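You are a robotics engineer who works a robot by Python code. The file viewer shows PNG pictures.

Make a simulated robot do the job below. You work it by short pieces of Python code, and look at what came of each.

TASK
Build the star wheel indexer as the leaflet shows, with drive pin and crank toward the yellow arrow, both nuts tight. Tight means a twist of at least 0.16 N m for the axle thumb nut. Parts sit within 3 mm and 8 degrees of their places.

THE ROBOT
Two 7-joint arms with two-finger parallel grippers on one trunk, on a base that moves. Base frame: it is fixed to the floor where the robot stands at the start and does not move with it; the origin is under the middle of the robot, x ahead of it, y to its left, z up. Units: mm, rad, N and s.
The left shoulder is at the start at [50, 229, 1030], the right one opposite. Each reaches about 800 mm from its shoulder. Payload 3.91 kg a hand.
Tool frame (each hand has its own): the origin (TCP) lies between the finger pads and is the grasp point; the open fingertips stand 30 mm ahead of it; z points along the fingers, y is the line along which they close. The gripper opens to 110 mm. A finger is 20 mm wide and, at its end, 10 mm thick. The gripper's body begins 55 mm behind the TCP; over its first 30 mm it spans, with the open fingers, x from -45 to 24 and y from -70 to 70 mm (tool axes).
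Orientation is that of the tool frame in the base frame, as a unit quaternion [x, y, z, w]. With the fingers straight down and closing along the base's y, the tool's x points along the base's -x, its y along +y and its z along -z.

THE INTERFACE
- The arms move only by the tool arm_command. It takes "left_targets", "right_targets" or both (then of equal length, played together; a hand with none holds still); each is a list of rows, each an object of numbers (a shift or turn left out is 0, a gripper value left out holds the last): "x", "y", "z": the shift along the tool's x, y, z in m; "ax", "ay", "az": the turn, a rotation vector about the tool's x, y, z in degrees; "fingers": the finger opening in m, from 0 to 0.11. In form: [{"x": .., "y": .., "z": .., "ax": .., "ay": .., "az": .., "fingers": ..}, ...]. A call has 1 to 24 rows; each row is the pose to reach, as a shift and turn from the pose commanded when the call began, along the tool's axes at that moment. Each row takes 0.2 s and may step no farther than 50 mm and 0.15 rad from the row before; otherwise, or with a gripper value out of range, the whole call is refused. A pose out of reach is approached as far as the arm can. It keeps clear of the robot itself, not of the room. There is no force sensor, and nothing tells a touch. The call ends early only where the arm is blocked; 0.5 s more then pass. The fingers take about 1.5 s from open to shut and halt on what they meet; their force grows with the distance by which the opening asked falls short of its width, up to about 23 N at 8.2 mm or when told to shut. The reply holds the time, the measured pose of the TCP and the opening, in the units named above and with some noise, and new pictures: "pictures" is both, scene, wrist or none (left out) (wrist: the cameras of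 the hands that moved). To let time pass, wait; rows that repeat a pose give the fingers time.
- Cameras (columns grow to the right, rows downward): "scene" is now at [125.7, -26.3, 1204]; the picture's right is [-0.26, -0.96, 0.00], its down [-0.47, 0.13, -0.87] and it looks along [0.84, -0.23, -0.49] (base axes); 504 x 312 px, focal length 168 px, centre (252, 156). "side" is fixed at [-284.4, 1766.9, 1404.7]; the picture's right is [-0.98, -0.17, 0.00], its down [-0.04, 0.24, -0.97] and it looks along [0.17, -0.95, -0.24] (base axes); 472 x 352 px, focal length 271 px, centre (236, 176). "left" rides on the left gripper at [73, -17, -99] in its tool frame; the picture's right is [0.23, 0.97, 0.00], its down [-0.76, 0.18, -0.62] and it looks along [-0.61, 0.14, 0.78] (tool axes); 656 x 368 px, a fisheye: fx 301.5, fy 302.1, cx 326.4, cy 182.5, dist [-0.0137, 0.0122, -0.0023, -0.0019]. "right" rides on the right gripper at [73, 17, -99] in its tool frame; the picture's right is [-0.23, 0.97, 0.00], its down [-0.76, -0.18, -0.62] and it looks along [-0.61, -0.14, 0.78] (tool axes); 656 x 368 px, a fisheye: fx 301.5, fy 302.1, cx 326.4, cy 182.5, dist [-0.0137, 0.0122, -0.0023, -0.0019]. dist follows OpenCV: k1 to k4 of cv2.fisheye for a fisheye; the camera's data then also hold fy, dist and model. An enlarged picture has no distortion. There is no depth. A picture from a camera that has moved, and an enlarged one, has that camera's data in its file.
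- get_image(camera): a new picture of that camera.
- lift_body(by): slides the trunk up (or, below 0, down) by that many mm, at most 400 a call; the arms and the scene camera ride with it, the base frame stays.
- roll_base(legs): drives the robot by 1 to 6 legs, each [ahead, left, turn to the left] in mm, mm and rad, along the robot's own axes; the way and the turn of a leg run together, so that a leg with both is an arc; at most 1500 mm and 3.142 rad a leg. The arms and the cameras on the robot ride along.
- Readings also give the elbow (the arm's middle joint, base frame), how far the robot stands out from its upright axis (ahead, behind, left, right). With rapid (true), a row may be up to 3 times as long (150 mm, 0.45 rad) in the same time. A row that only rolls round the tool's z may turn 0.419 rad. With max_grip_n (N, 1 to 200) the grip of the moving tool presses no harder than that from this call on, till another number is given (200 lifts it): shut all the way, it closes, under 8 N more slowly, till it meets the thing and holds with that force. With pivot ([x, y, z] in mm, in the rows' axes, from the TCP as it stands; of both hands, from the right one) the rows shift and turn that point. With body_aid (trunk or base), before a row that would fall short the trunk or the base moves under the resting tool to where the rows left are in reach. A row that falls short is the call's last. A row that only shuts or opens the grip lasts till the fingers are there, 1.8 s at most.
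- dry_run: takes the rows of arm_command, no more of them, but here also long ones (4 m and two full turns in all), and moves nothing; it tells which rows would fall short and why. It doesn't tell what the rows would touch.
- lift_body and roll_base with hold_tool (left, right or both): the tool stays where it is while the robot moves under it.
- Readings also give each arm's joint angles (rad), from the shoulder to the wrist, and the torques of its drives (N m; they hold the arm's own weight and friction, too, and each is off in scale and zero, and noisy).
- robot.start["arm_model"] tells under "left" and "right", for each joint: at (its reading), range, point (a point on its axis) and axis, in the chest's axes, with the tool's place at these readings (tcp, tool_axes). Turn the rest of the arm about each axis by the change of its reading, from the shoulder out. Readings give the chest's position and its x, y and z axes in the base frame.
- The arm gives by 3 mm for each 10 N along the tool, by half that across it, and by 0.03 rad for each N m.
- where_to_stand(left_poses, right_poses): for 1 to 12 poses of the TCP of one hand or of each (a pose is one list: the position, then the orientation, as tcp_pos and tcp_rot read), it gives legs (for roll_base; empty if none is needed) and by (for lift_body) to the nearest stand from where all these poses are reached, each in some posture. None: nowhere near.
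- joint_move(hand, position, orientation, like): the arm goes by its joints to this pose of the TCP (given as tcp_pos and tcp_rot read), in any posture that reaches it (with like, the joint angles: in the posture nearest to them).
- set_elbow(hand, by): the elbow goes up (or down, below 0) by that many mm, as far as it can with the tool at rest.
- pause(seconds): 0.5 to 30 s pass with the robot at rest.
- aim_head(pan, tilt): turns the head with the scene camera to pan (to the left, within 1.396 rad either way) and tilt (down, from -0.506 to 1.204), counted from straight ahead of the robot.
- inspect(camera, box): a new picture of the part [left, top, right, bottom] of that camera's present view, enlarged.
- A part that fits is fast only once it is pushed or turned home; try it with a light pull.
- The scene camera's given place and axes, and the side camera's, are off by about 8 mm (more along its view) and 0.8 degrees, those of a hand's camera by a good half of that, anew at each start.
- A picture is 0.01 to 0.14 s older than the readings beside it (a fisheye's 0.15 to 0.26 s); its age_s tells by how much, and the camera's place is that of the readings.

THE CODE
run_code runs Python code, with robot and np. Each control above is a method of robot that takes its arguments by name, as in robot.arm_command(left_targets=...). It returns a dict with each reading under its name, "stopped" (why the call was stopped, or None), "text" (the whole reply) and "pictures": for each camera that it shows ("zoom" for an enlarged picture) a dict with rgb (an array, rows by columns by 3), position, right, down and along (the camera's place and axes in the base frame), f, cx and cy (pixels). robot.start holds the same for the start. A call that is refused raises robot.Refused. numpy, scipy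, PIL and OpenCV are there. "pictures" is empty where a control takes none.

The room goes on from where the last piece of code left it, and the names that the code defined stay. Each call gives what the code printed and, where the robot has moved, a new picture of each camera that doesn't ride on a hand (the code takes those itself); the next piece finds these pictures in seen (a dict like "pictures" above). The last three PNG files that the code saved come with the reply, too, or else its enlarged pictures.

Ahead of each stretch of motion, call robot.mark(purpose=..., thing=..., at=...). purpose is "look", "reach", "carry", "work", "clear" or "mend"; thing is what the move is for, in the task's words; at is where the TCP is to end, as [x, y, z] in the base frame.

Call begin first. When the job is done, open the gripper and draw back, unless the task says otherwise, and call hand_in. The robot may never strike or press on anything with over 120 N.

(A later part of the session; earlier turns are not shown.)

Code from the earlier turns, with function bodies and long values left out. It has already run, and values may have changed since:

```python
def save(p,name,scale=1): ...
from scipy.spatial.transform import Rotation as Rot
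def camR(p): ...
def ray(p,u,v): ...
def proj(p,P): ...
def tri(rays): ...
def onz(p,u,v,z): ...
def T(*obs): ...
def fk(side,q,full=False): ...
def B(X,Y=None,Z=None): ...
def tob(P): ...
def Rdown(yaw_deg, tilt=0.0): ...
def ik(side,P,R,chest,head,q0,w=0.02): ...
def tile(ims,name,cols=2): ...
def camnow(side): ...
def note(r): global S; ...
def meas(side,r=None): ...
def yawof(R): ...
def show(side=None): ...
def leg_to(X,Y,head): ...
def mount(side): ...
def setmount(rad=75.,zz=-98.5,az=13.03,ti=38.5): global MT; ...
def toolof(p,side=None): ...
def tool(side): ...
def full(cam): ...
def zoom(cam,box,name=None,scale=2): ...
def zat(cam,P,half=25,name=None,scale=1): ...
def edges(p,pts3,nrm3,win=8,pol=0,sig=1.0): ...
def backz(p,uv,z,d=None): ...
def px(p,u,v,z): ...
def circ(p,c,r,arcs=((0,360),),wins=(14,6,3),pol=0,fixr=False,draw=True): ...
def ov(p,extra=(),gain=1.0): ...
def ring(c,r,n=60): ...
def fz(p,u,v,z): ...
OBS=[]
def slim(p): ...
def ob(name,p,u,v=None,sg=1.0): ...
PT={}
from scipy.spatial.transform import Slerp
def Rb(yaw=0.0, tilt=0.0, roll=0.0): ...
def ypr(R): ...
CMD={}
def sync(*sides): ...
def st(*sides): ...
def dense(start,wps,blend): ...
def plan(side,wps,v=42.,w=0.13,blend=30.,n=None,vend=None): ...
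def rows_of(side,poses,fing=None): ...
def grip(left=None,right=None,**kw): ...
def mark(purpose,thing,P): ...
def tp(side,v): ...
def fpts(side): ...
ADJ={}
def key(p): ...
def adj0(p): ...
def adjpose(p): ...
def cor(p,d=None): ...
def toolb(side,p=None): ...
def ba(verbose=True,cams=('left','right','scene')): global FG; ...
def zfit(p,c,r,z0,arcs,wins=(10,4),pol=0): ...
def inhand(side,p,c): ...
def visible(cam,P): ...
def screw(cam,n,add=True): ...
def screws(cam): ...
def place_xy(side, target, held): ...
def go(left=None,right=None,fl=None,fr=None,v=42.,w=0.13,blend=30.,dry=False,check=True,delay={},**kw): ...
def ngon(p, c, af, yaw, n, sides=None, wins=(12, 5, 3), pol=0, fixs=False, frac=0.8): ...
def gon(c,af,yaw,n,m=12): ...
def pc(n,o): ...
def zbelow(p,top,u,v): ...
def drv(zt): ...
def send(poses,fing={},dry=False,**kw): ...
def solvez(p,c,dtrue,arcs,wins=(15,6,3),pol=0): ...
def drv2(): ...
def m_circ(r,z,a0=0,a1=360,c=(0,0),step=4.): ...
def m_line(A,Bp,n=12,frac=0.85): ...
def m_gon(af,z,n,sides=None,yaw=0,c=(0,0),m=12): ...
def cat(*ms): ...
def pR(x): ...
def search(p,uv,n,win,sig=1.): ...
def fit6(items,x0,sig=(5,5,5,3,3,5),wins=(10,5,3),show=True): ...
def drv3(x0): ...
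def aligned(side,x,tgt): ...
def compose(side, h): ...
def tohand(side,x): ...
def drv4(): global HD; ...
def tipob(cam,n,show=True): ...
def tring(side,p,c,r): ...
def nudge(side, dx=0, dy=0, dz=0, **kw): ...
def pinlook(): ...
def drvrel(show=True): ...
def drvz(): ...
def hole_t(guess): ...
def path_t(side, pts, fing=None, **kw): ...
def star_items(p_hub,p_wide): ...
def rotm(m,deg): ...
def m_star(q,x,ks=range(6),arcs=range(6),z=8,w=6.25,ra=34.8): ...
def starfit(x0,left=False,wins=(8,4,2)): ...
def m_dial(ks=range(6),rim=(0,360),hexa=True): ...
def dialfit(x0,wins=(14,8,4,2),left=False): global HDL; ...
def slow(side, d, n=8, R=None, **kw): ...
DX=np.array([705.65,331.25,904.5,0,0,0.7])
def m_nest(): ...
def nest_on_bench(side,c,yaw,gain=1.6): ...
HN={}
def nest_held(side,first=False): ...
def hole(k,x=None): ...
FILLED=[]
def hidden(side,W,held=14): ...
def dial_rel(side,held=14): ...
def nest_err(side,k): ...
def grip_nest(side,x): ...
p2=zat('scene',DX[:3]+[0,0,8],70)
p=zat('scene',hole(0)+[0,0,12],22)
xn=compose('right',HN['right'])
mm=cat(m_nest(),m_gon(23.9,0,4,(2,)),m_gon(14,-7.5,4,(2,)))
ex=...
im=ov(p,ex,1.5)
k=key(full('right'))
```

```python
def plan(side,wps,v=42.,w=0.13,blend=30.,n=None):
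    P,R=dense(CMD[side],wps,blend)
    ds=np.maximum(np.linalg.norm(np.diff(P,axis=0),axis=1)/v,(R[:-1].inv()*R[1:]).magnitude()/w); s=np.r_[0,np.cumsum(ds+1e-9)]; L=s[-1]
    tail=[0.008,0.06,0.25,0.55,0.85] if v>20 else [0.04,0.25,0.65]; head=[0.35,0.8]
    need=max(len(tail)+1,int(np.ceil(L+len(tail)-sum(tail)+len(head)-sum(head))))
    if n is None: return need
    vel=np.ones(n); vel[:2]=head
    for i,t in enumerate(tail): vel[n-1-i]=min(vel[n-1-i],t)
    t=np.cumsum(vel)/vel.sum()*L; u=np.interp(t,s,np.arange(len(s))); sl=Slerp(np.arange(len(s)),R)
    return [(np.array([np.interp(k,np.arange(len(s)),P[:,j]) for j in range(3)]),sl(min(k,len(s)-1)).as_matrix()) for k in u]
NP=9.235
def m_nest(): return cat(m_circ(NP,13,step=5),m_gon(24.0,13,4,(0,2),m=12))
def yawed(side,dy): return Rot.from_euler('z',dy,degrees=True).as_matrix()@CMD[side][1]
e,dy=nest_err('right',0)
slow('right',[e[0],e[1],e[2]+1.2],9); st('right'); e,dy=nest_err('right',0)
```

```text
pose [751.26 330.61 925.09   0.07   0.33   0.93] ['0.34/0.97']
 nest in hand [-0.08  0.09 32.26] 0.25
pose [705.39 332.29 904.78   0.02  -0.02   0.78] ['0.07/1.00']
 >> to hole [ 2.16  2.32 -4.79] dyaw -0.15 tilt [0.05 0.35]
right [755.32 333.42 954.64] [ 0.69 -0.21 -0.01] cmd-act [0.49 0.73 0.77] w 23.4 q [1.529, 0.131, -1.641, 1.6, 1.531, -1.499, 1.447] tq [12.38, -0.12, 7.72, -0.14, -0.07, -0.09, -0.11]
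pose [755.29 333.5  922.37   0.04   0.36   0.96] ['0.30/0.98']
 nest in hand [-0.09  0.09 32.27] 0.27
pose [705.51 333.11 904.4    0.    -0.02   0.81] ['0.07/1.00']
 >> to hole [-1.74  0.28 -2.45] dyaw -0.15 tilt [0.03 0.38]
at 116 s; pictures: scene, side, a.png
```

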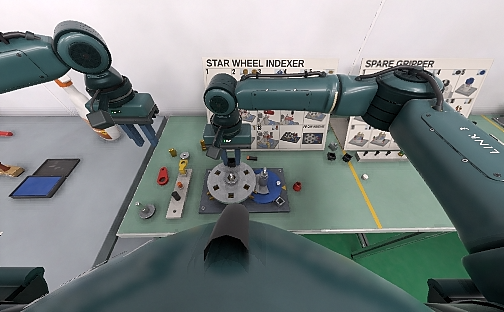

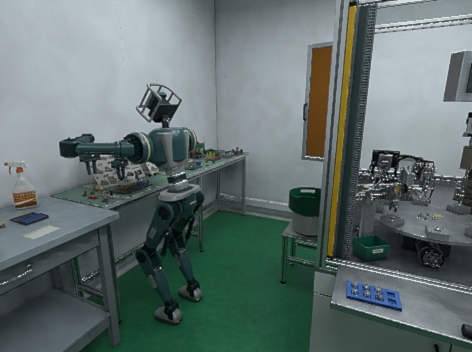

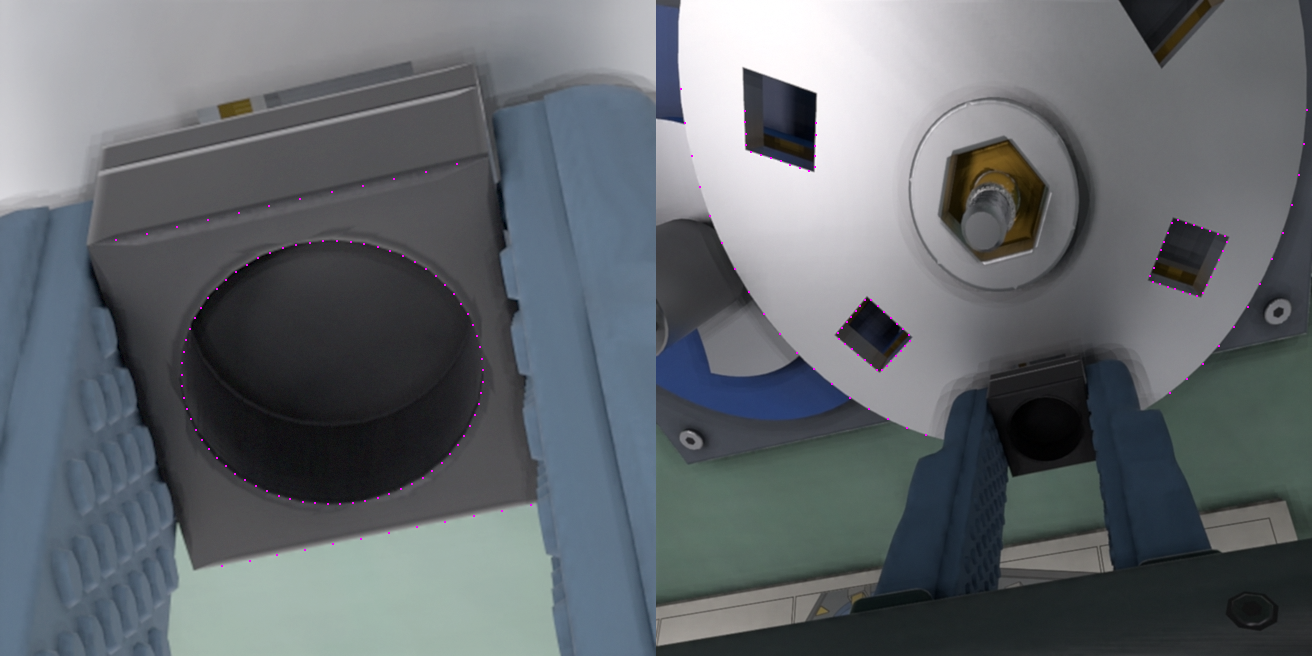

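```python
slow('right',[e[0],e[1],e[2]+1.0],6); st('right'); e,dy=nest_err('right',0)
```

```text
right [754.46 333.97 954.55] [ 0.77 -0.19 -0.02] cmd-act [-0.39  0.46 -0.59] w 23.4 q [1.527, 0.131, -1.641, 1.604, 1.529, -1.497, 1.45] tq [12.52, 0.48, 7.48, 0.0, -0.05, -0.08, -0.12]
pose [754.44 334.04 922.26   0.02   0.34   1.08] ['0.30/0.98']
 nest in hand [-0.1   0.08 32.28] 0.31
pose [705.77 332.61 905.57  -0.     0.     0.94] ['0.08/1.00']
 >> to hole [-0.64 -0.64 -1.19] dyaw -0.14 tilt [0.03 0.34]
at 117 s; pictures: scene, side, a.png
```

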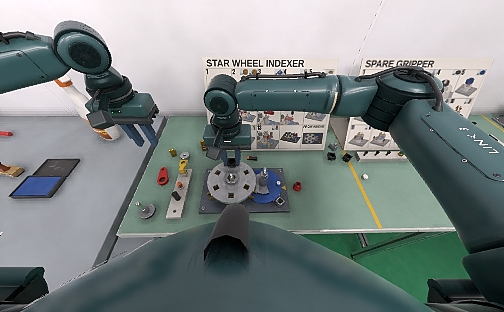

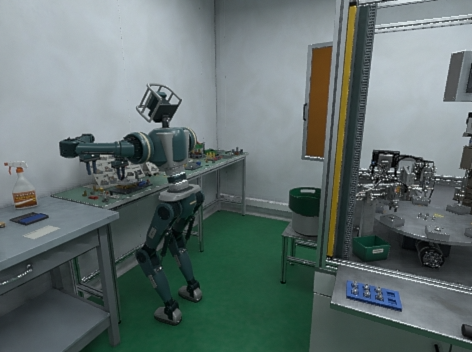

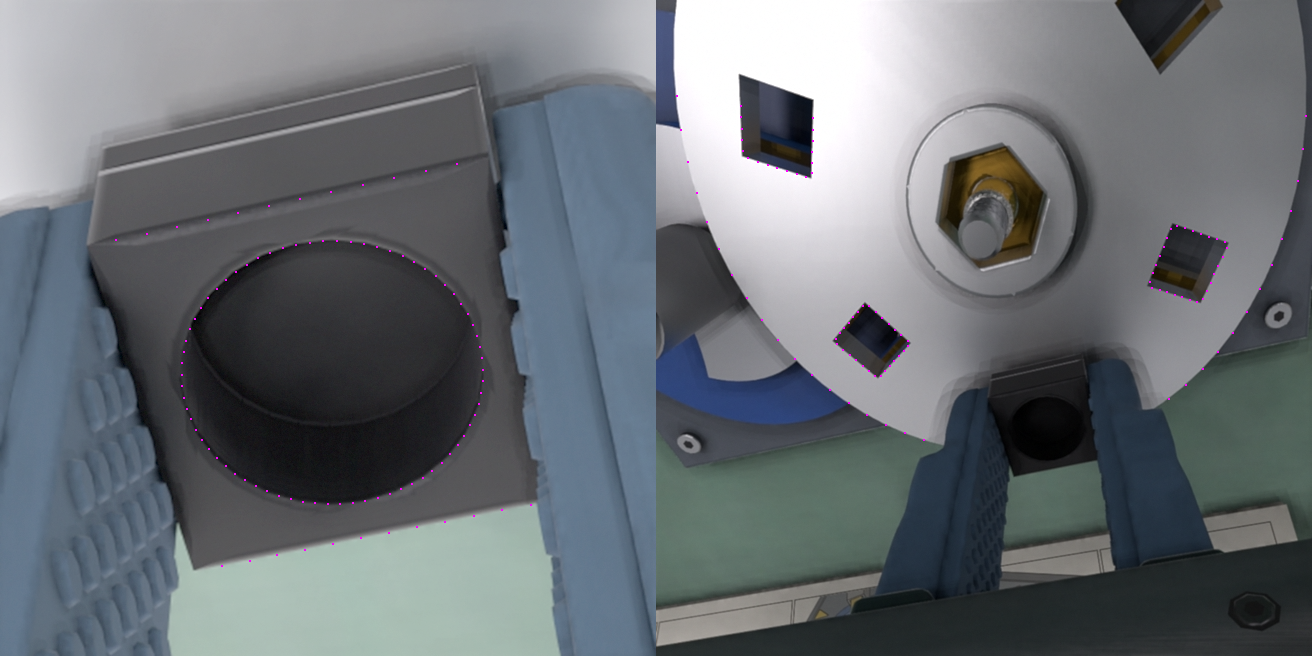

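```python
def path_b(side,pts,R=None,**kw):
    P,R0_=CMD[side]; return send({side:[(P+np.array(q,float),R0_ if R is None else R) for q in pts]},**kw)
def enter(side,e,depth=3.0,k=1.0):
    ex,ey,ez=e[0]*k,e[1]*k,e[2]; g=min(ez+0.4,0)
    return path_b(side,[(ex*.3,ey*.3,g*.2),(ex*.7,ey*.7,g*.5),(ex,ey,g),(ex,ey,ez-depth*.25),(ex,ey,ez-depth*.6),(ex,ey,ez-depth*.92),(ex,ey,ez-depth)])
enter('right',e); st('right'); e,dy=nest_err('right',0)
```

```text
right [752.72 332.61 948.38] [ 0.64 -0.24 -0.03] cmd-act [0.71 1.18 1.39] w 23.4 q [1.518, 0.133, -1.648, 1.607, 1.52, -1.491, 1.452] tq [12.29, -0.15, 7.45, 0.16, -0.05, -0.13, -0.13]
pose [752.68 332.68 916.1    0.02   0.39   1.  ] ['0.31/0.98']
 nest in hand [-0.1   0.08 32.29] 0.36
pose [704.9  332.35 903.92  -0.01   0.     0.77] ['0.08/1.00']
 >> to hole [0.26 0.31 3.32] dyaw -0.23 tilt [0.03 0.39]
at 119 s; pictures: scene, side, a.png
```

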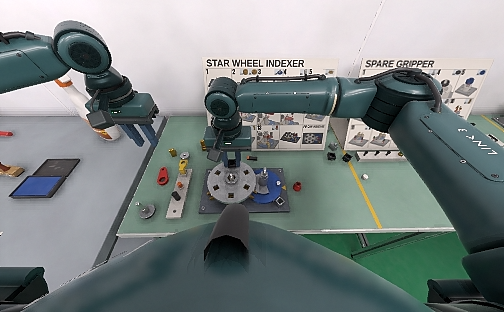

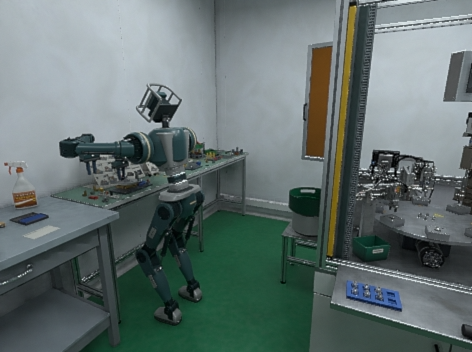

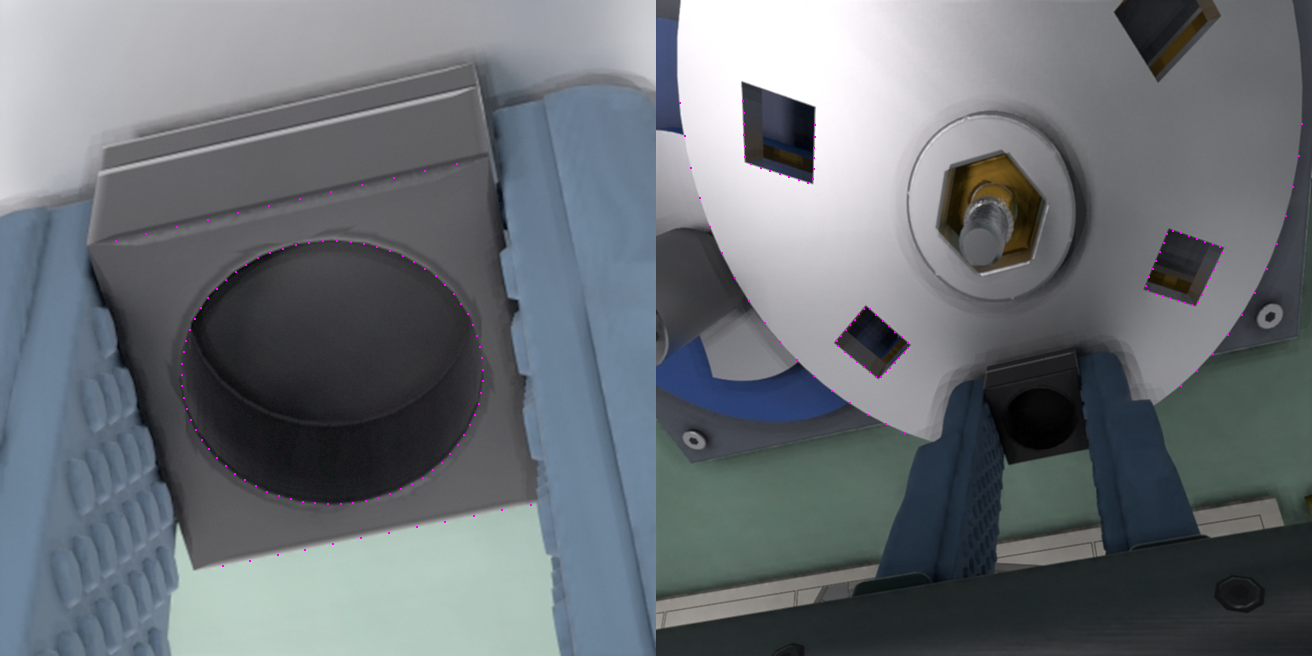

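```python
mark('work','nest',hole(0)+[0,0,32])
slow('right',[0.1,0.1,-4.2-4.5],6); st('right'); e,dy=nest_err('right',0)
slow('right',[0,0,6.3],4); st('right'); e,dy=nest_err('right',0)
```

```text
right [753.87 333.49 943.69] [ 0.61  0.04 -0.  ] cmd-act [-0.34  0.41 -2.62] w 23.4 q [1.51, 0.131, -1.653, 1.604, 1.506, -1.484, 1.452] tq [9.32, -0.25, 4.41, 0.98, 0.18, 0.25, -0.09]
pose [753.98 333.57 911.41   0.05   0.11   0.94] ['0.25/0.98']
 nest in hand [-0.09  0.08 32.28] 0.32
pose [705.78 332.31 905.72  -0.08   4.58   0.98] ['0.08/1.00']
 >> to hole [ 0.29 -0.43  5.95] dyaw 0.04 tilt [ 0.13 -4.46]
right [753.29 332.61 945.71] [0.62 0.02 0.02] cmd-act [0.24 1.28 1.65] w 23.4 q [1.511, 0.134, -1.649, 1.613, 1.51, -1.487, 1.456] tq [13.1, -0.51, 7.89, 0.44, 0.15, -0.22, -0.19]
pose [753.39 332.7  913.45   0.07   0.13   1.04] ['0.33/0.97']
 nest in hand [-0.09  0.08 32.27] 0.42
pose [705.69 331.71 904.8   -0.04   0.02   0.79] ['0.10/1.00']
 >> to hole [ 0.31 -0.34  6.83] dyaw -0.25 tilt [0.11 0.11]
at 121 s; pictures: scene, side, a.png
```

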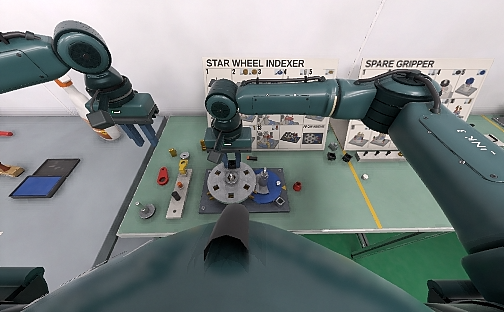

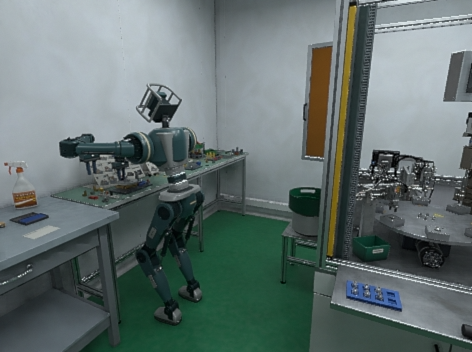

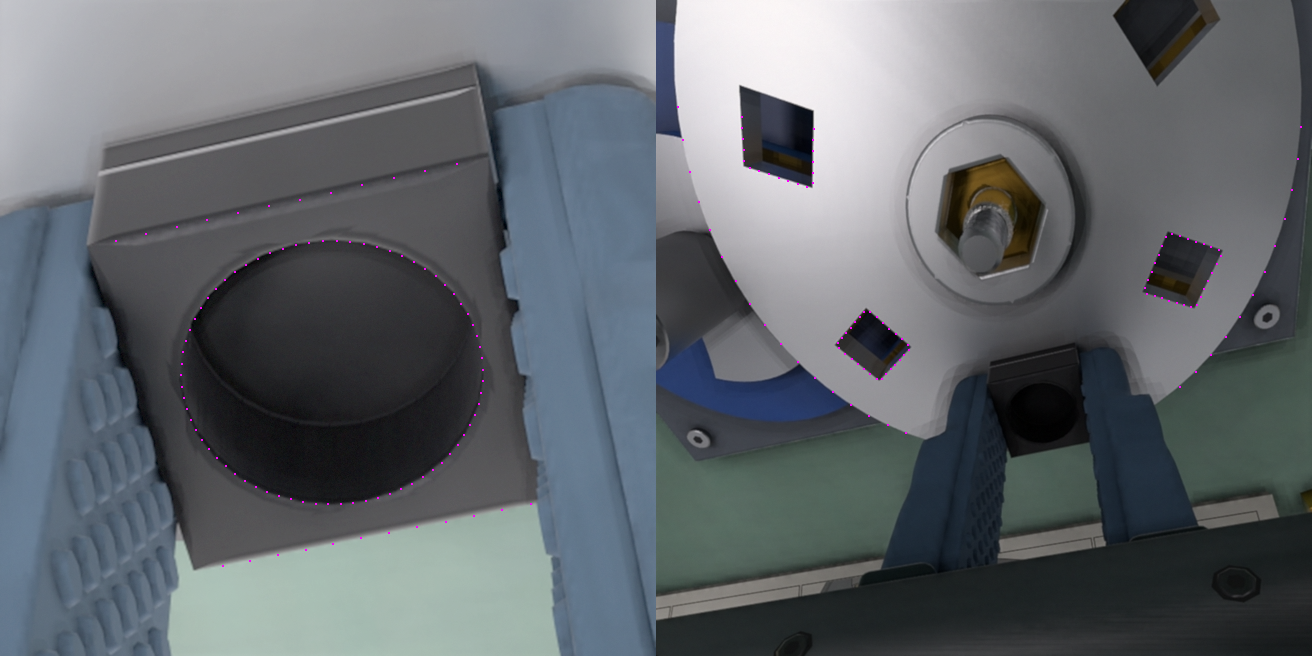

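```python
slow('right',[0,0,-1.2],2); mark('clear','nest',hole(0)+[0,0,80]); grip(right=32)
xd,p2=dial_rel('right'); p=zat('right',tp('right',[0,0,24]),20); h=hole(0,xd)
xn=fit6([(p,m_nest())],np.r_[h,0,0,.8],sig=(3,3,1,0.02,0.02,1),wins=(8,4,2)); print('seated nest - hole',xn[:3]-h)
n2=np.mean([PT['n2c%d'%i] for i in range(4)],0); n2[2]=871.5
p3=zat('scene',[822,-35,868],45,'a.png',2); print(n2)
```

```text
pose [705.43 332.17 904.47   0.03  -0.     0.74] ['0.07/1.00']
pose [753.13 332.9  913.25  -0.     0.     0.99] ['0.24/1.00']
seated nest - hole [-0.29  0.11  0.78]
[825.6   -7.72 871.5 ]
at 122 s; pictures: scene, side, a.png
```

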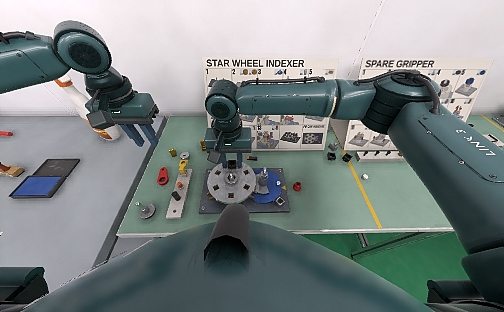

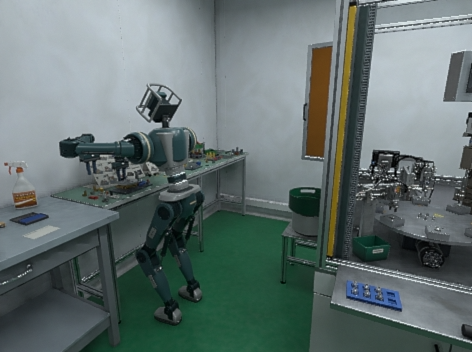

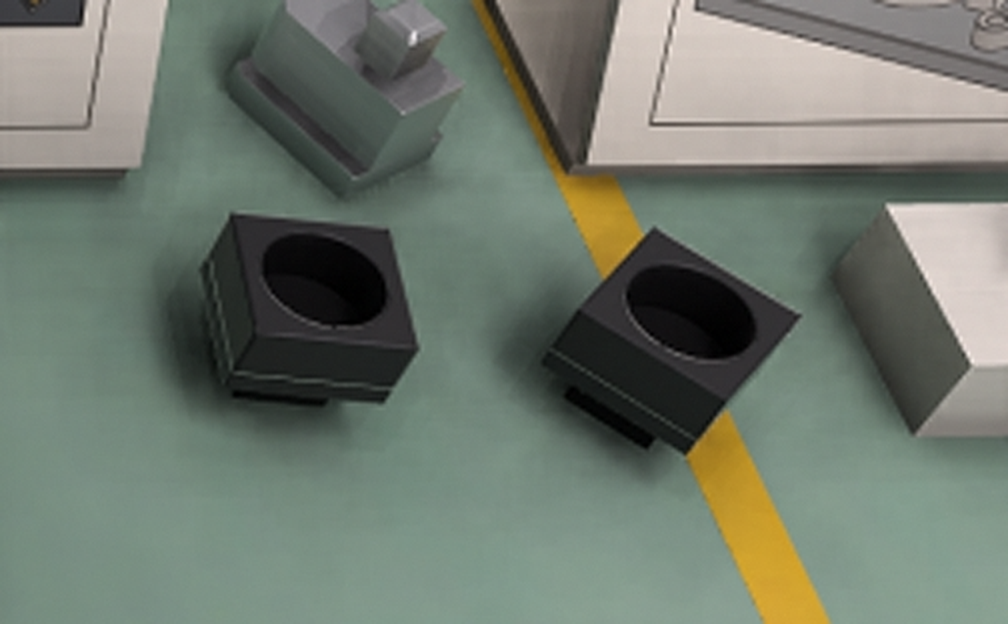

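```python
FILLED.append(0)
def m_nest(): return cat(m_circ(NP,13.8,step=5),m_gon(24.0,13.8,4,(0,2),m=12))
def nest_on_bench(side,c,yaw):
    p=zat(side,[c[0],c[1],872],26); x=fit6([(p,cat(m_circ(NP,13.8,step=5),m_gon(24,13.8,4)))],[c[0],c[1],858,0,0,yaw],sig=(5,5,1,1e-3,1e-3,5),wins=(30,15,8,4,2)); return x,p
def nest_held(side,first=False):
    P,R=toolb(side); p=zat(side,tp(side,[0,0,24]),20)
    x0=np.r_[P[0],P[1],858,0,0,ypr(R)[0]] if first else compose(side,HN[side])
    x=fit6([(p,m_nest())],x0,sig=(3,3,1,0.02,0.02,1),wins=(20,10,4,2) if first else (6,3,2),show=False); HN[side]=tohand(side,x); print(' nest in hand',HN[side][0],round(x[5]-ypr(R)[0],2)); return x,p
cs=np.array([px(p3,u/2,v/2,871.8) for u,v in ((655,228),(801,315),(727,401),(581,310))]); n3=cs.mean(0); d=cs[0]-cs[3]+cs[1]-cs[2]; y3=np.degrees(np.arctan2(d[1],d[0])); print(n3,y3)
print('strip',px(p3,444,102,868),px(p3,485,183.5,868),px(p3,458,217,850),px(p3,418,135,850))
d=PT['n2c2']-PT['n2c1']+PT['n2c3']-PT['n2c0']; y2=np.degrees(np.arctan2(d[1],d[0])); print(y2)
OFF={'right':np.array([0.4,0.8,0.8]),'left':np.zeros(3)}
def pre_nest(side,c,yaw,zup=1012):
    P=CMD[side][0]; o=OFF[side]; mark('reach','nest',[c[0],c[1],915])
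    go(**{side:[([P[0],P[1],zup],None),([c[0]-15,c[1],zup],Rb(yaw)),(np.r_[c[:2],960]+o,None),(np.r_[c[:2],915]+o,None)],'f'+side[0]:(32,0.3)},blend=30); st(side)
pre_nest('right',n2,y2); x,p=nest_on_bench('right',n2,y2); V1=zoom('right',[230,100,430,240]); tile([ov(p,[],1.5),V1],'a.png')
```

```text
[819.05 -61.82 871.8 ] -47.166794840415555
strip [ 843.59 -104.07  868.  ] [ 811.31 -103.4   868.  ] [ 812.08 -104.62  850.  ] [ 844.91 -105.24  850.  ]
-8.520631370442501
right [824.72  -7.63 914.12] [-8.57 -0.03 -0.1 ] cmd-act [1.28 0.71 1.68] w 32.5 q [1.431, 0.951, -1.625, 1.648, 1.475, -1.412, 0.843] tq [11.27, 1.63, 7.47, 0.42, -0.06, -0.08, -0.15]
pose [825.75  -8.33 857.96  -0.     0.    -7.91] ['0.18/0.94']
at 126 s; pictures: scene, side, a.png
```

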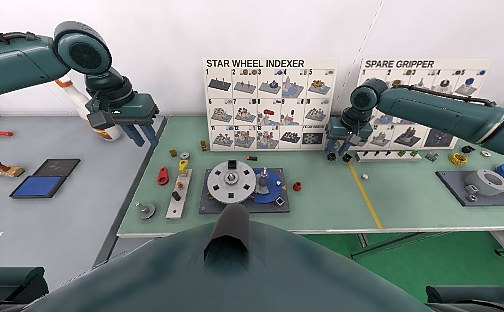

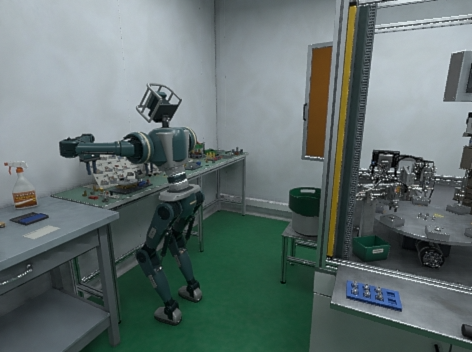

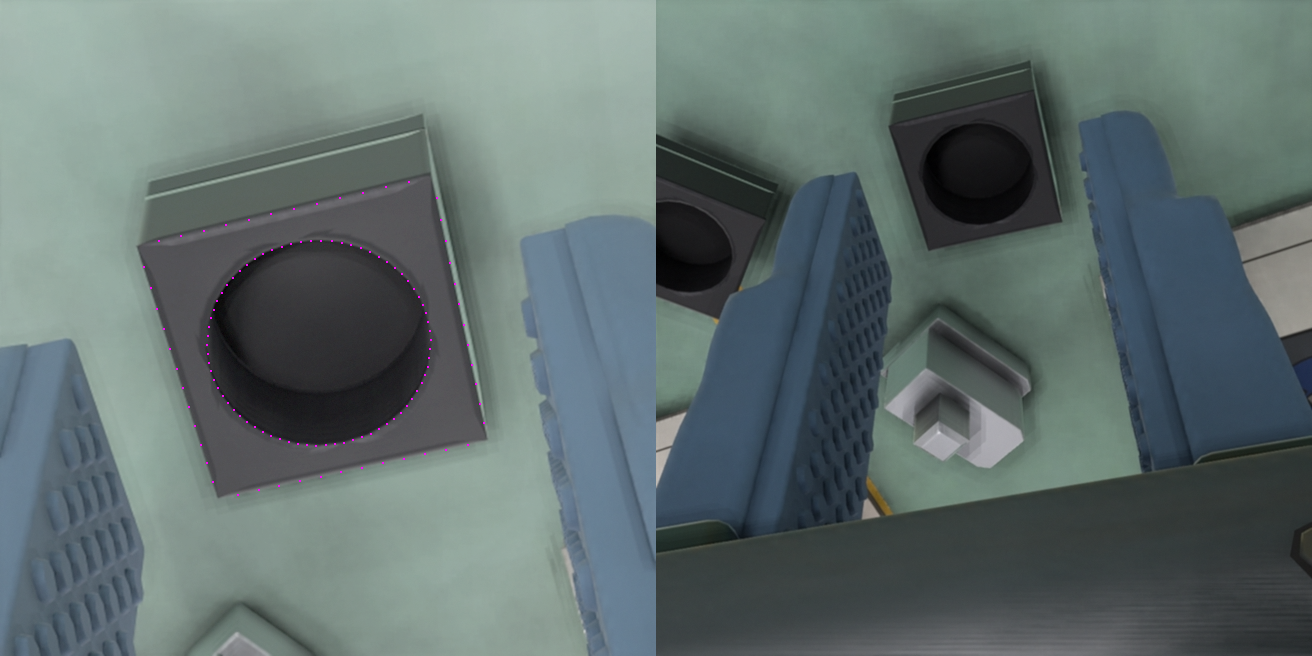

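```python
OFP={'right':np.array([0.25,1.9,1.0]),'left':np.zeros(3)}
def grip_nest(side,x):
    P,R=toolb(side); xy=place_xy(side,x[:2],[0,0,0]); dz=CMD[side][0][2]-P[2]; dy=(x[5]-ypr(R)[0]+45)%90-45
    go(**{side:[([*xy,905+dz],yawed(side,dy)),([*xy,x[2]+33.5+dz],None)]},v=9,blend=4); grip(**{side:0}); st(side); return nest_held(side,True)
def hover_pose(side,k,yaw=None):
    yaw=(0.8+60*k+45)%90-45 if yaw is None else yaw; R=Rb(yaw); h=HN[side][0]
    return hole(k)+[0,0,7.5+3.5]-R@h+OFP[side],R
def carry_nest(side,k,zup=1022,via=()):
    P=CMD[side][0]; T,R=hover_pose(side,k); mark('carry','nest',T)
    go(**{side:[([P[0]-(8 if P[0]>790 else 0),P[1],zup],None),*via,([T[0],T[1],zup],R),(T,None)]},blend=30,v=40); st(side); return nest_err(side,k)
grip_nest('right',x); e,dy=carry_nest('right',5)
```

```text
right [826.4   -8.07 891.38] [-8.12  0.04 -0.18] cmd-act [0.63 0.45 1.75] w 23.5 q [1.388, 0.937, -1.635, 1.62, 1.449, -1.367, 0.826] tq [11.28, 1.46, 7.36, 0.45, -0.04, -0.09, -0.14]
 nest in hand [ 0.64  0.13 32.69] 1.7
right [732.   289.89 954.  ] [30.92 -0.04  0.09] cmd-act [-0.97  2.2   3.19] w 23.3 q [1.534, 0.281, -1.641, 1.812, 1.518, -1.501, 0.979] tq [12.47, -0.38, 7.88, 0.13, 0.04, -0.21, -0.12]
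 nest in hand [ 0.63  0.11 32.66] 1.87
pose [706.4  331.21 903.45  -0.1    0.05   0.74] ['0.11/1.00']
 >> to hole [-0.39  0.25 -2.34] dyaw -2.05 tilt [0.29 0.16]
at 131 s; pictures: scene, side, a.png
```

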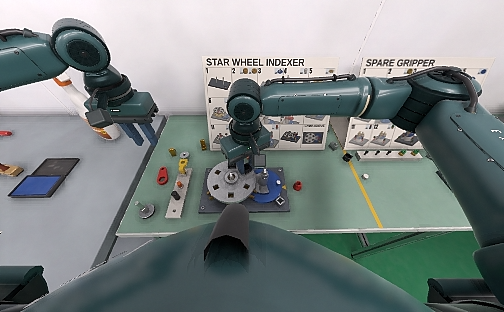

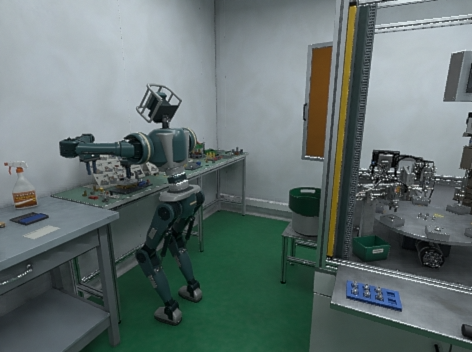

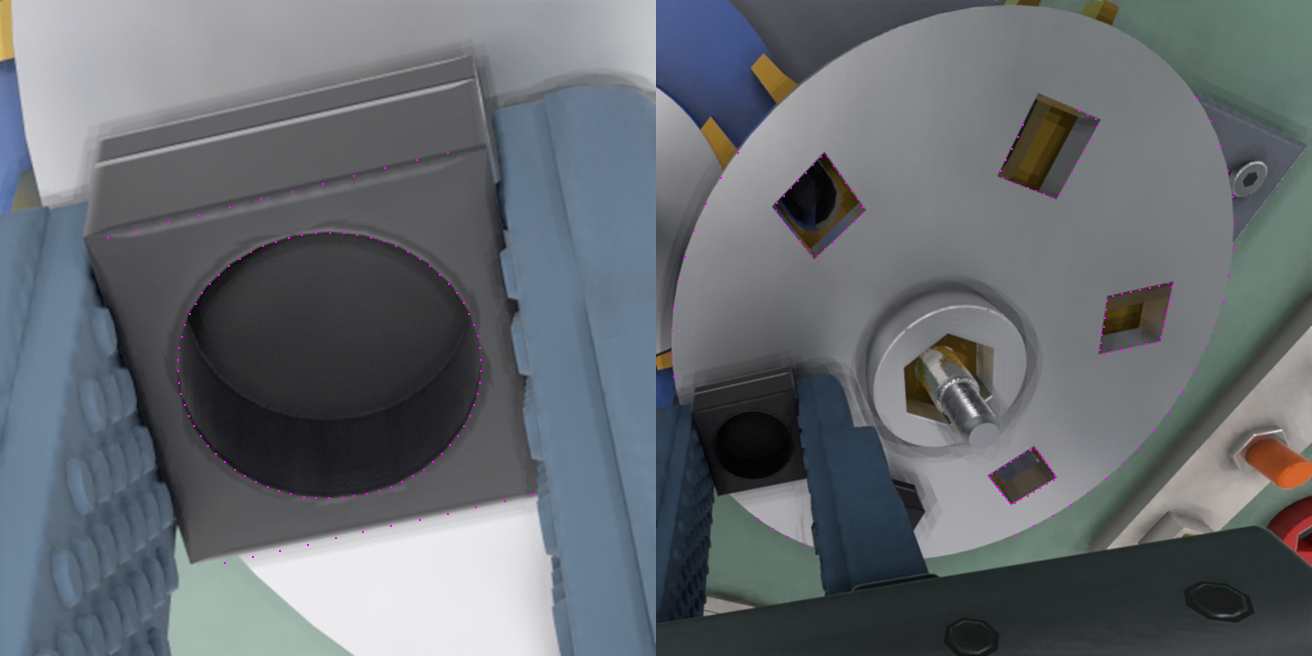

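```python
YH={'right':0.3,'left':0.}
def nest_held(side,first=False):
    P,R=toolb(side); p=zat(side,tp(side,[0,0,24]),20)
    x0=np.r_[P[0],P[1],858,0,0,0] if first else compose(side,HN[side]); x0[5]=ypr(R)[0]+YH[side]
    x=fit6([(p,cat(m_circ(NP,13.8,step=5),m_gon(23.9,13.8,4,(0,),m=12)))],x0,sig=(3,3,1,0.02,0.02,1e-3),wins=(20,10,4,2) if first else (6,3,2),show=False); HN[side]=tohand(side,x); print(' nest in hand',HN[side][0]); return x,p
e,dy=nest_err('right',5)
slow('right',[e[0],e[1],e[2]+0.9],6,R=yawed('right',dy*0.5)); st('right'); e,dy=nest_err('right',5)
```

```text
nest in hand [ 0.61  0.11 32.72]
pose [706.4  331.21 903.45  -0.1    0.05   0.74] ['0.10/1.00']
 >> to hole [-0.41  0.24 -2.29] dyaw -0.48 tilt [0.29 0.15]
right [730.86 291.12 955.14] [30.41  0.02 -0.01] cmd-act [-0.24  1.22  0.67] w 23.3 q [1.534, 0.278, -1.639, 1.812, 1.518, -1.503, 0.991] tq [11.98, -0.09, 7.68, 0.34, -0.06, -0.1, -0.09]
 nest in hand [ 0.62  0.11 32.7 ]
pose [706.19 331.33 904.69  -0.11   0.02   0.72] ['0.14/1.00']
 >> to hole [ 0.45 -0.84 -2.17] dyaw 0.01 tilt [0.25 0.09]
at 133 s; pictures: scene, side, a.png
```

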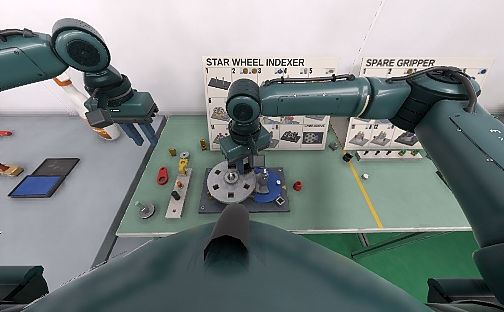

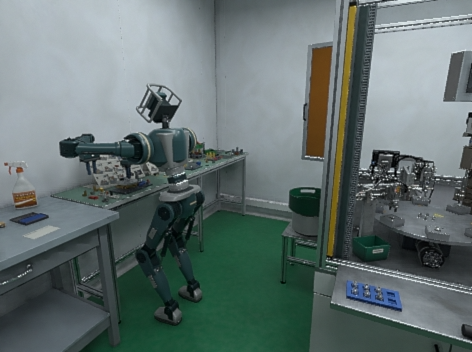

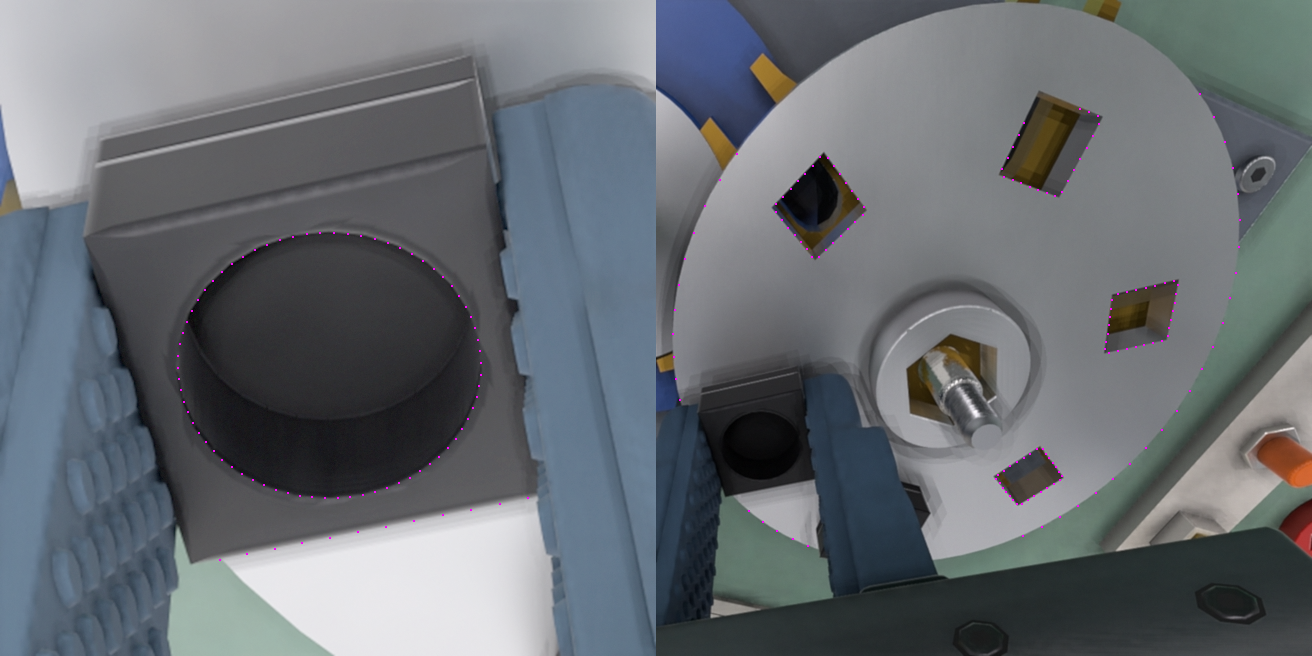

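```python
enter('right',e,depth=1.8); st('right'); e,dy=nest_err('right',5)
```

```text
right [731.04 291.24 950.69] [30.36  0.05  0.06] cmd-act [0.03 0.27 1.14] w 23.3 q [1.527, 0.279, -1.646, 1.812, 1.51, -1.497, 0.99] tq [11.88, 0.12, 7.59, 0.24, -0.1, -0.08, -0.18]
 nest in hand [ 0.62  0.1  32.7 ]
pose [706.24 332.6  904.37  -0.04   0.02   0.62] ['0.12/1.00']
 >> to hole [0.25 0.21 1.9 ] dyaw -0.03 tilt [0.24 0.1 ]
at 134 s; pictures: scene, side, a.png
```

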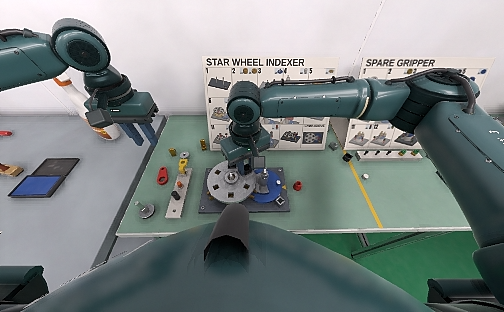

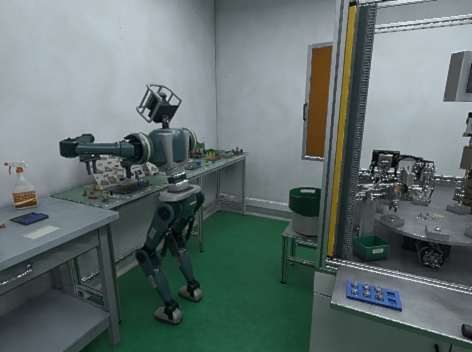

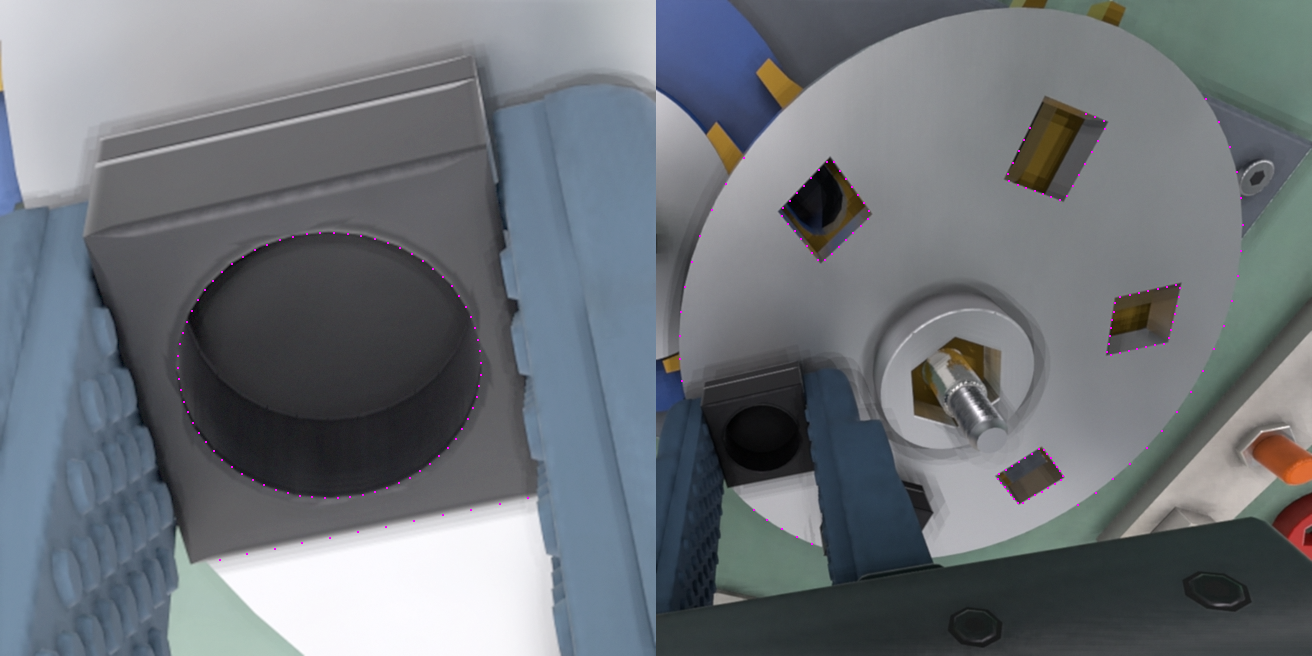

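```python
def seat_nest(side,k,e):
    slow(side,[e[0]*.5,e[1]*.5,e[2]-7.6],4); mark('clear','nest',hole(k)+[0,0,80]); grip(**{side:32})
    xd,p2=dial_rel(side); p=zat(side,tp(side,[0,0,24]),20); h=hole(k,xd)
    xn=fit6([(p,m_nest())],np.r_[h,0,0,ypr(toolb(side)[1])[0]],sig=(3,3,1,0.02,0.02,1),wins=(8,4,2),show=False); print('seated nest - hole',xn[:3]-h); FILLED.append(k)
seat_nest('right',5,e)
pre_nest('right',n3,y3+90); x,p=nest_on_bench('right',n3,y3+90); tile([ov(p,[],1.5)],'a.png',1)
```

```text
pose [705.87 332.14 904.55  -0.07   0.06   0.78] ['0.14/1.00']
seated nest - hole [ 0.35 -0.24  0.08]
right [820.21 -60.7  913.54] [42.77  0.06  0.07] cmd-act [-0.76 -0.32  2.26] w 32.3 q [1.405, 1.056, -1.593, 1.613, 1.484, -1.408, -0.197] tq [10.43, 2.0, 7.54, 0.36, -0.1, -0.04, -0.13]
pose [819.38 -60.96 858.37  -0.     0.    42.46] ['0.16/0.83']
at 140 s; pictures: scene, side, a.png
```

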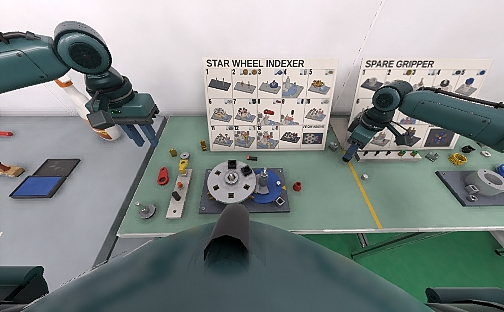

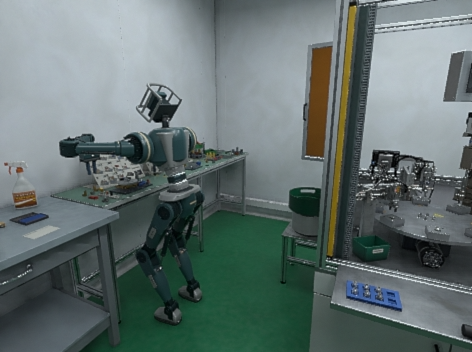

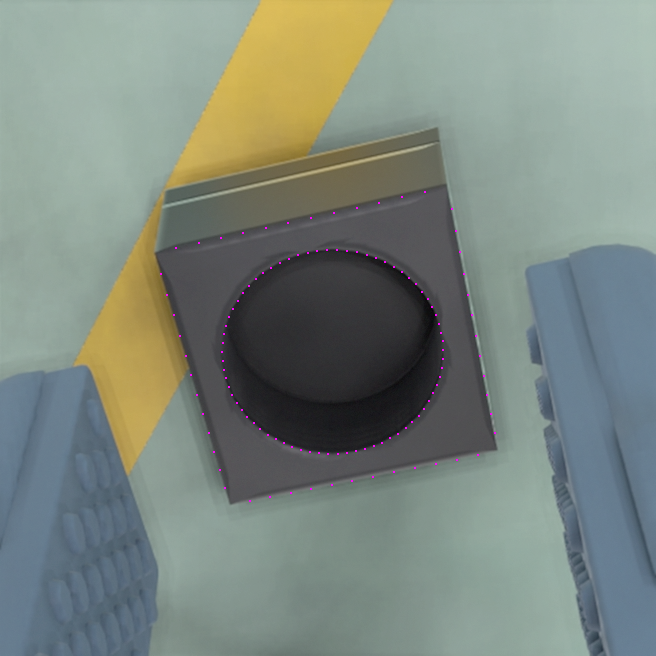

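```python
def go_creep(side,wps,creep=3.,n=4,f=None,v=40,blend=30):
    wps=list(wps); T=np.array(wps[-1][0],float); wps[-1]=(T+[0,0,creep],wps[-1][1])
    N=plan(side,wps,v,0.13,blend); ps=plan(side,wps,v,0.13,blend,N)[:-1]; R=ps[-1][1]=None if False else None
def go_creep(side,wps,creep=3.,f=None,v=40,blend=30):
    wps=list(wps); T=np.array(wps[-1][0],float); wps[-1]=(T+[0,0,creep],wps[-1][1])
    N=plan(side,wps,v,0.13,blend); ps=plan(side,wps,v,0.13,blend,N); R=ps[-1][1]
    ps=ps[:-1]+[(T+[0,0,creep*k],R) for k in (0.8,0.45,0.2,0.05,0)]
    t=robot.dry_run(**{side+'_targets':rows_of(side,ps[:24])})['text']
    if not t.startswith('every row is in reach'): raise RuntimeError(t)
    print(len(ps),'rows'); return send({side:ps},{side:f})
def carry_nest(side,k,zup=1022,via=(),yaw=None):
    P=CMD[side][0]; T,R=hover_pose(side,k,yaw); mark('carry','nest',T)
    go_creep(side,[([P[0]-(8 if P[0]>790 else 0),P[1],zup],None),*via,([T[0],T[1],zup],R),(T,None)],v=44); st(side); return nest_err(side,k)
grip_nest('right',x); OFP['right']=np.array([0.4,1.4,0.6]); e,dy=carry_nest('right',4)
```

```text
right [818.77 -61.74 891.8 ] [42.68  0.11  0.06] cmd-act [-0.15  0.47  2.33] w 23.6 q [1.414, 1.051, -1.662, 1.602, 1.485, -1.347, -0.195] tq [10.77, 1.66, 7.39, 0.34, -0.04, -0.14, -0.13]
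 nest in hand [-0.79  0.08 32.91]
22 rows
right [682.17 290.19 955.82] [-29.33   0.08   0.14] cmd-act [-0.34  0.91  1.19] w 23.6 q [1.548, 0.284, -1.667, 1.981, 1.506, -1.484, 2.197] tq [11.02, -0.01, 7.34, 0.01, -0.05, -0.15, -0.08]
 nest in hand [-0.82  0.08 32.8 ]
pose [706.46 332.18 904.88  -0.04   0.14   0.69] ['0.13/1.00']
 >> to hole [-0.02  0.41 -2.56] dyaw -0.28 tilt [ 0.13 -0.15]
at 147 s; pictures: scene, side, a.png
```

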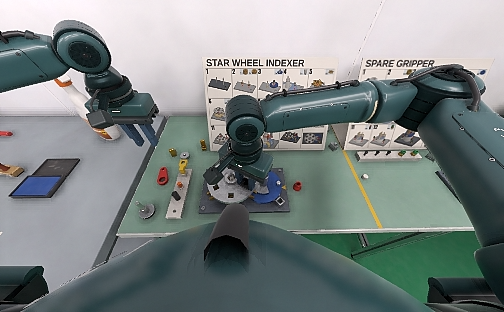

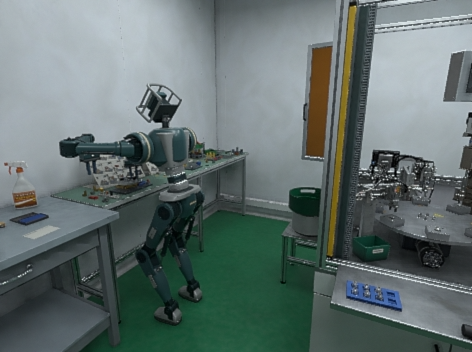

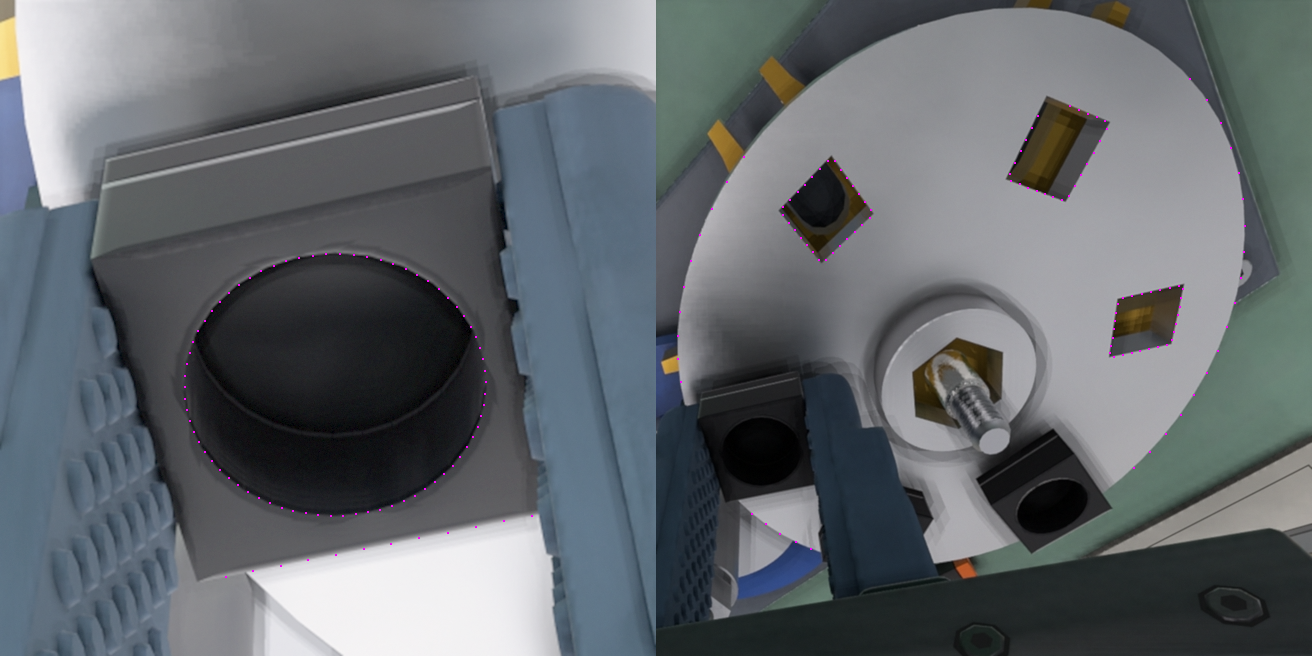

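```python
enter('right',e,depth=1.8); st('right'); e,dy=nest_err('right',4)
```

```text
right [681.02 290.95 950.55] [-29.28  -0.     0.19] cmd-act [0.79 0.57 2.11] w 23.6 q [1.539, 0.284, -1.676, 1.979, 1.496, -1.478, 2.197] tq [10.99, 0.05, 7.21, 0.46, -0.12, -0.06, -0.13]
 nest in hand [-0.83  0.08 32.82]
pose [705.2  332.08 903.42  -0.01   0.18   0.75] ['0.13/1.00']
 >> to hole [-0.07 -0.52  1.27] dyaw -0.27 tilt [ 0.18 -0.14]
at 148 s; pictures: scene, side, a.png
```

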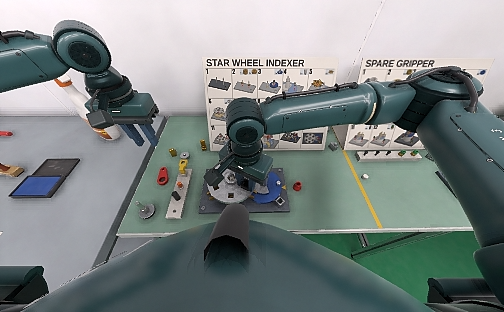

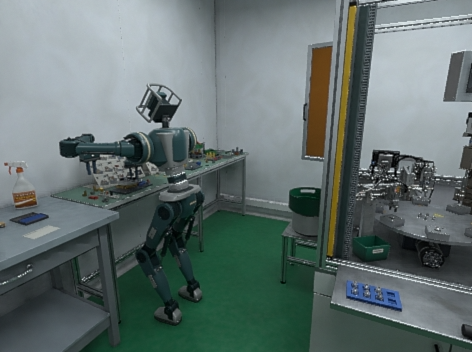

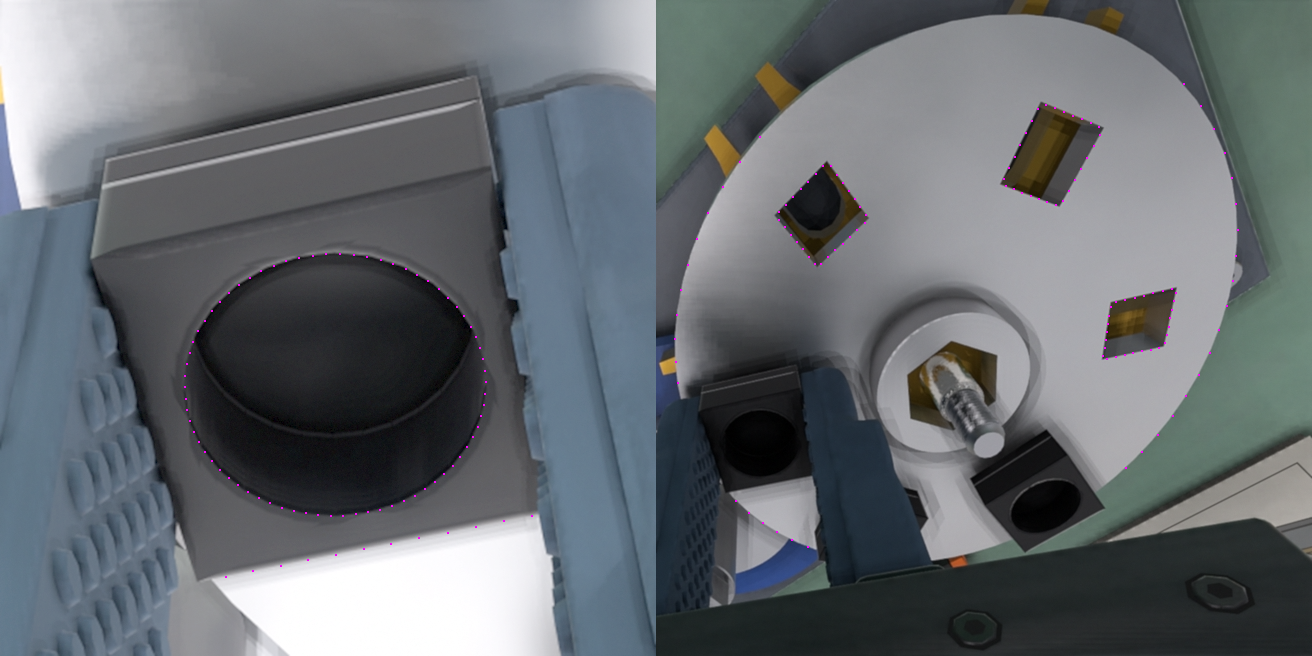

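```python
slow('right',[0,-0.45,-2.5],4); e,dy=nest_err('right',4)
if e[2]>3: seat_nest('right',4,e)
```

```text
nest in hand [-0.84  0.07 32.83]
pose [706.26 332.38 904.3   -0.03   0.1    0.7 ] ['0.12/1.00']
 >> to hole [-0.05 -0.45  3.67] dyaw -0.27 tilt [ 0.15 -0.11]
pose [706.13 331.86 904.41  -0.     0.08   0.51] ['0.12/1.00']
seated nest - hole [-0.35 -0.23  0.01]
at 151 s; pictures: scene, side, a.png
```

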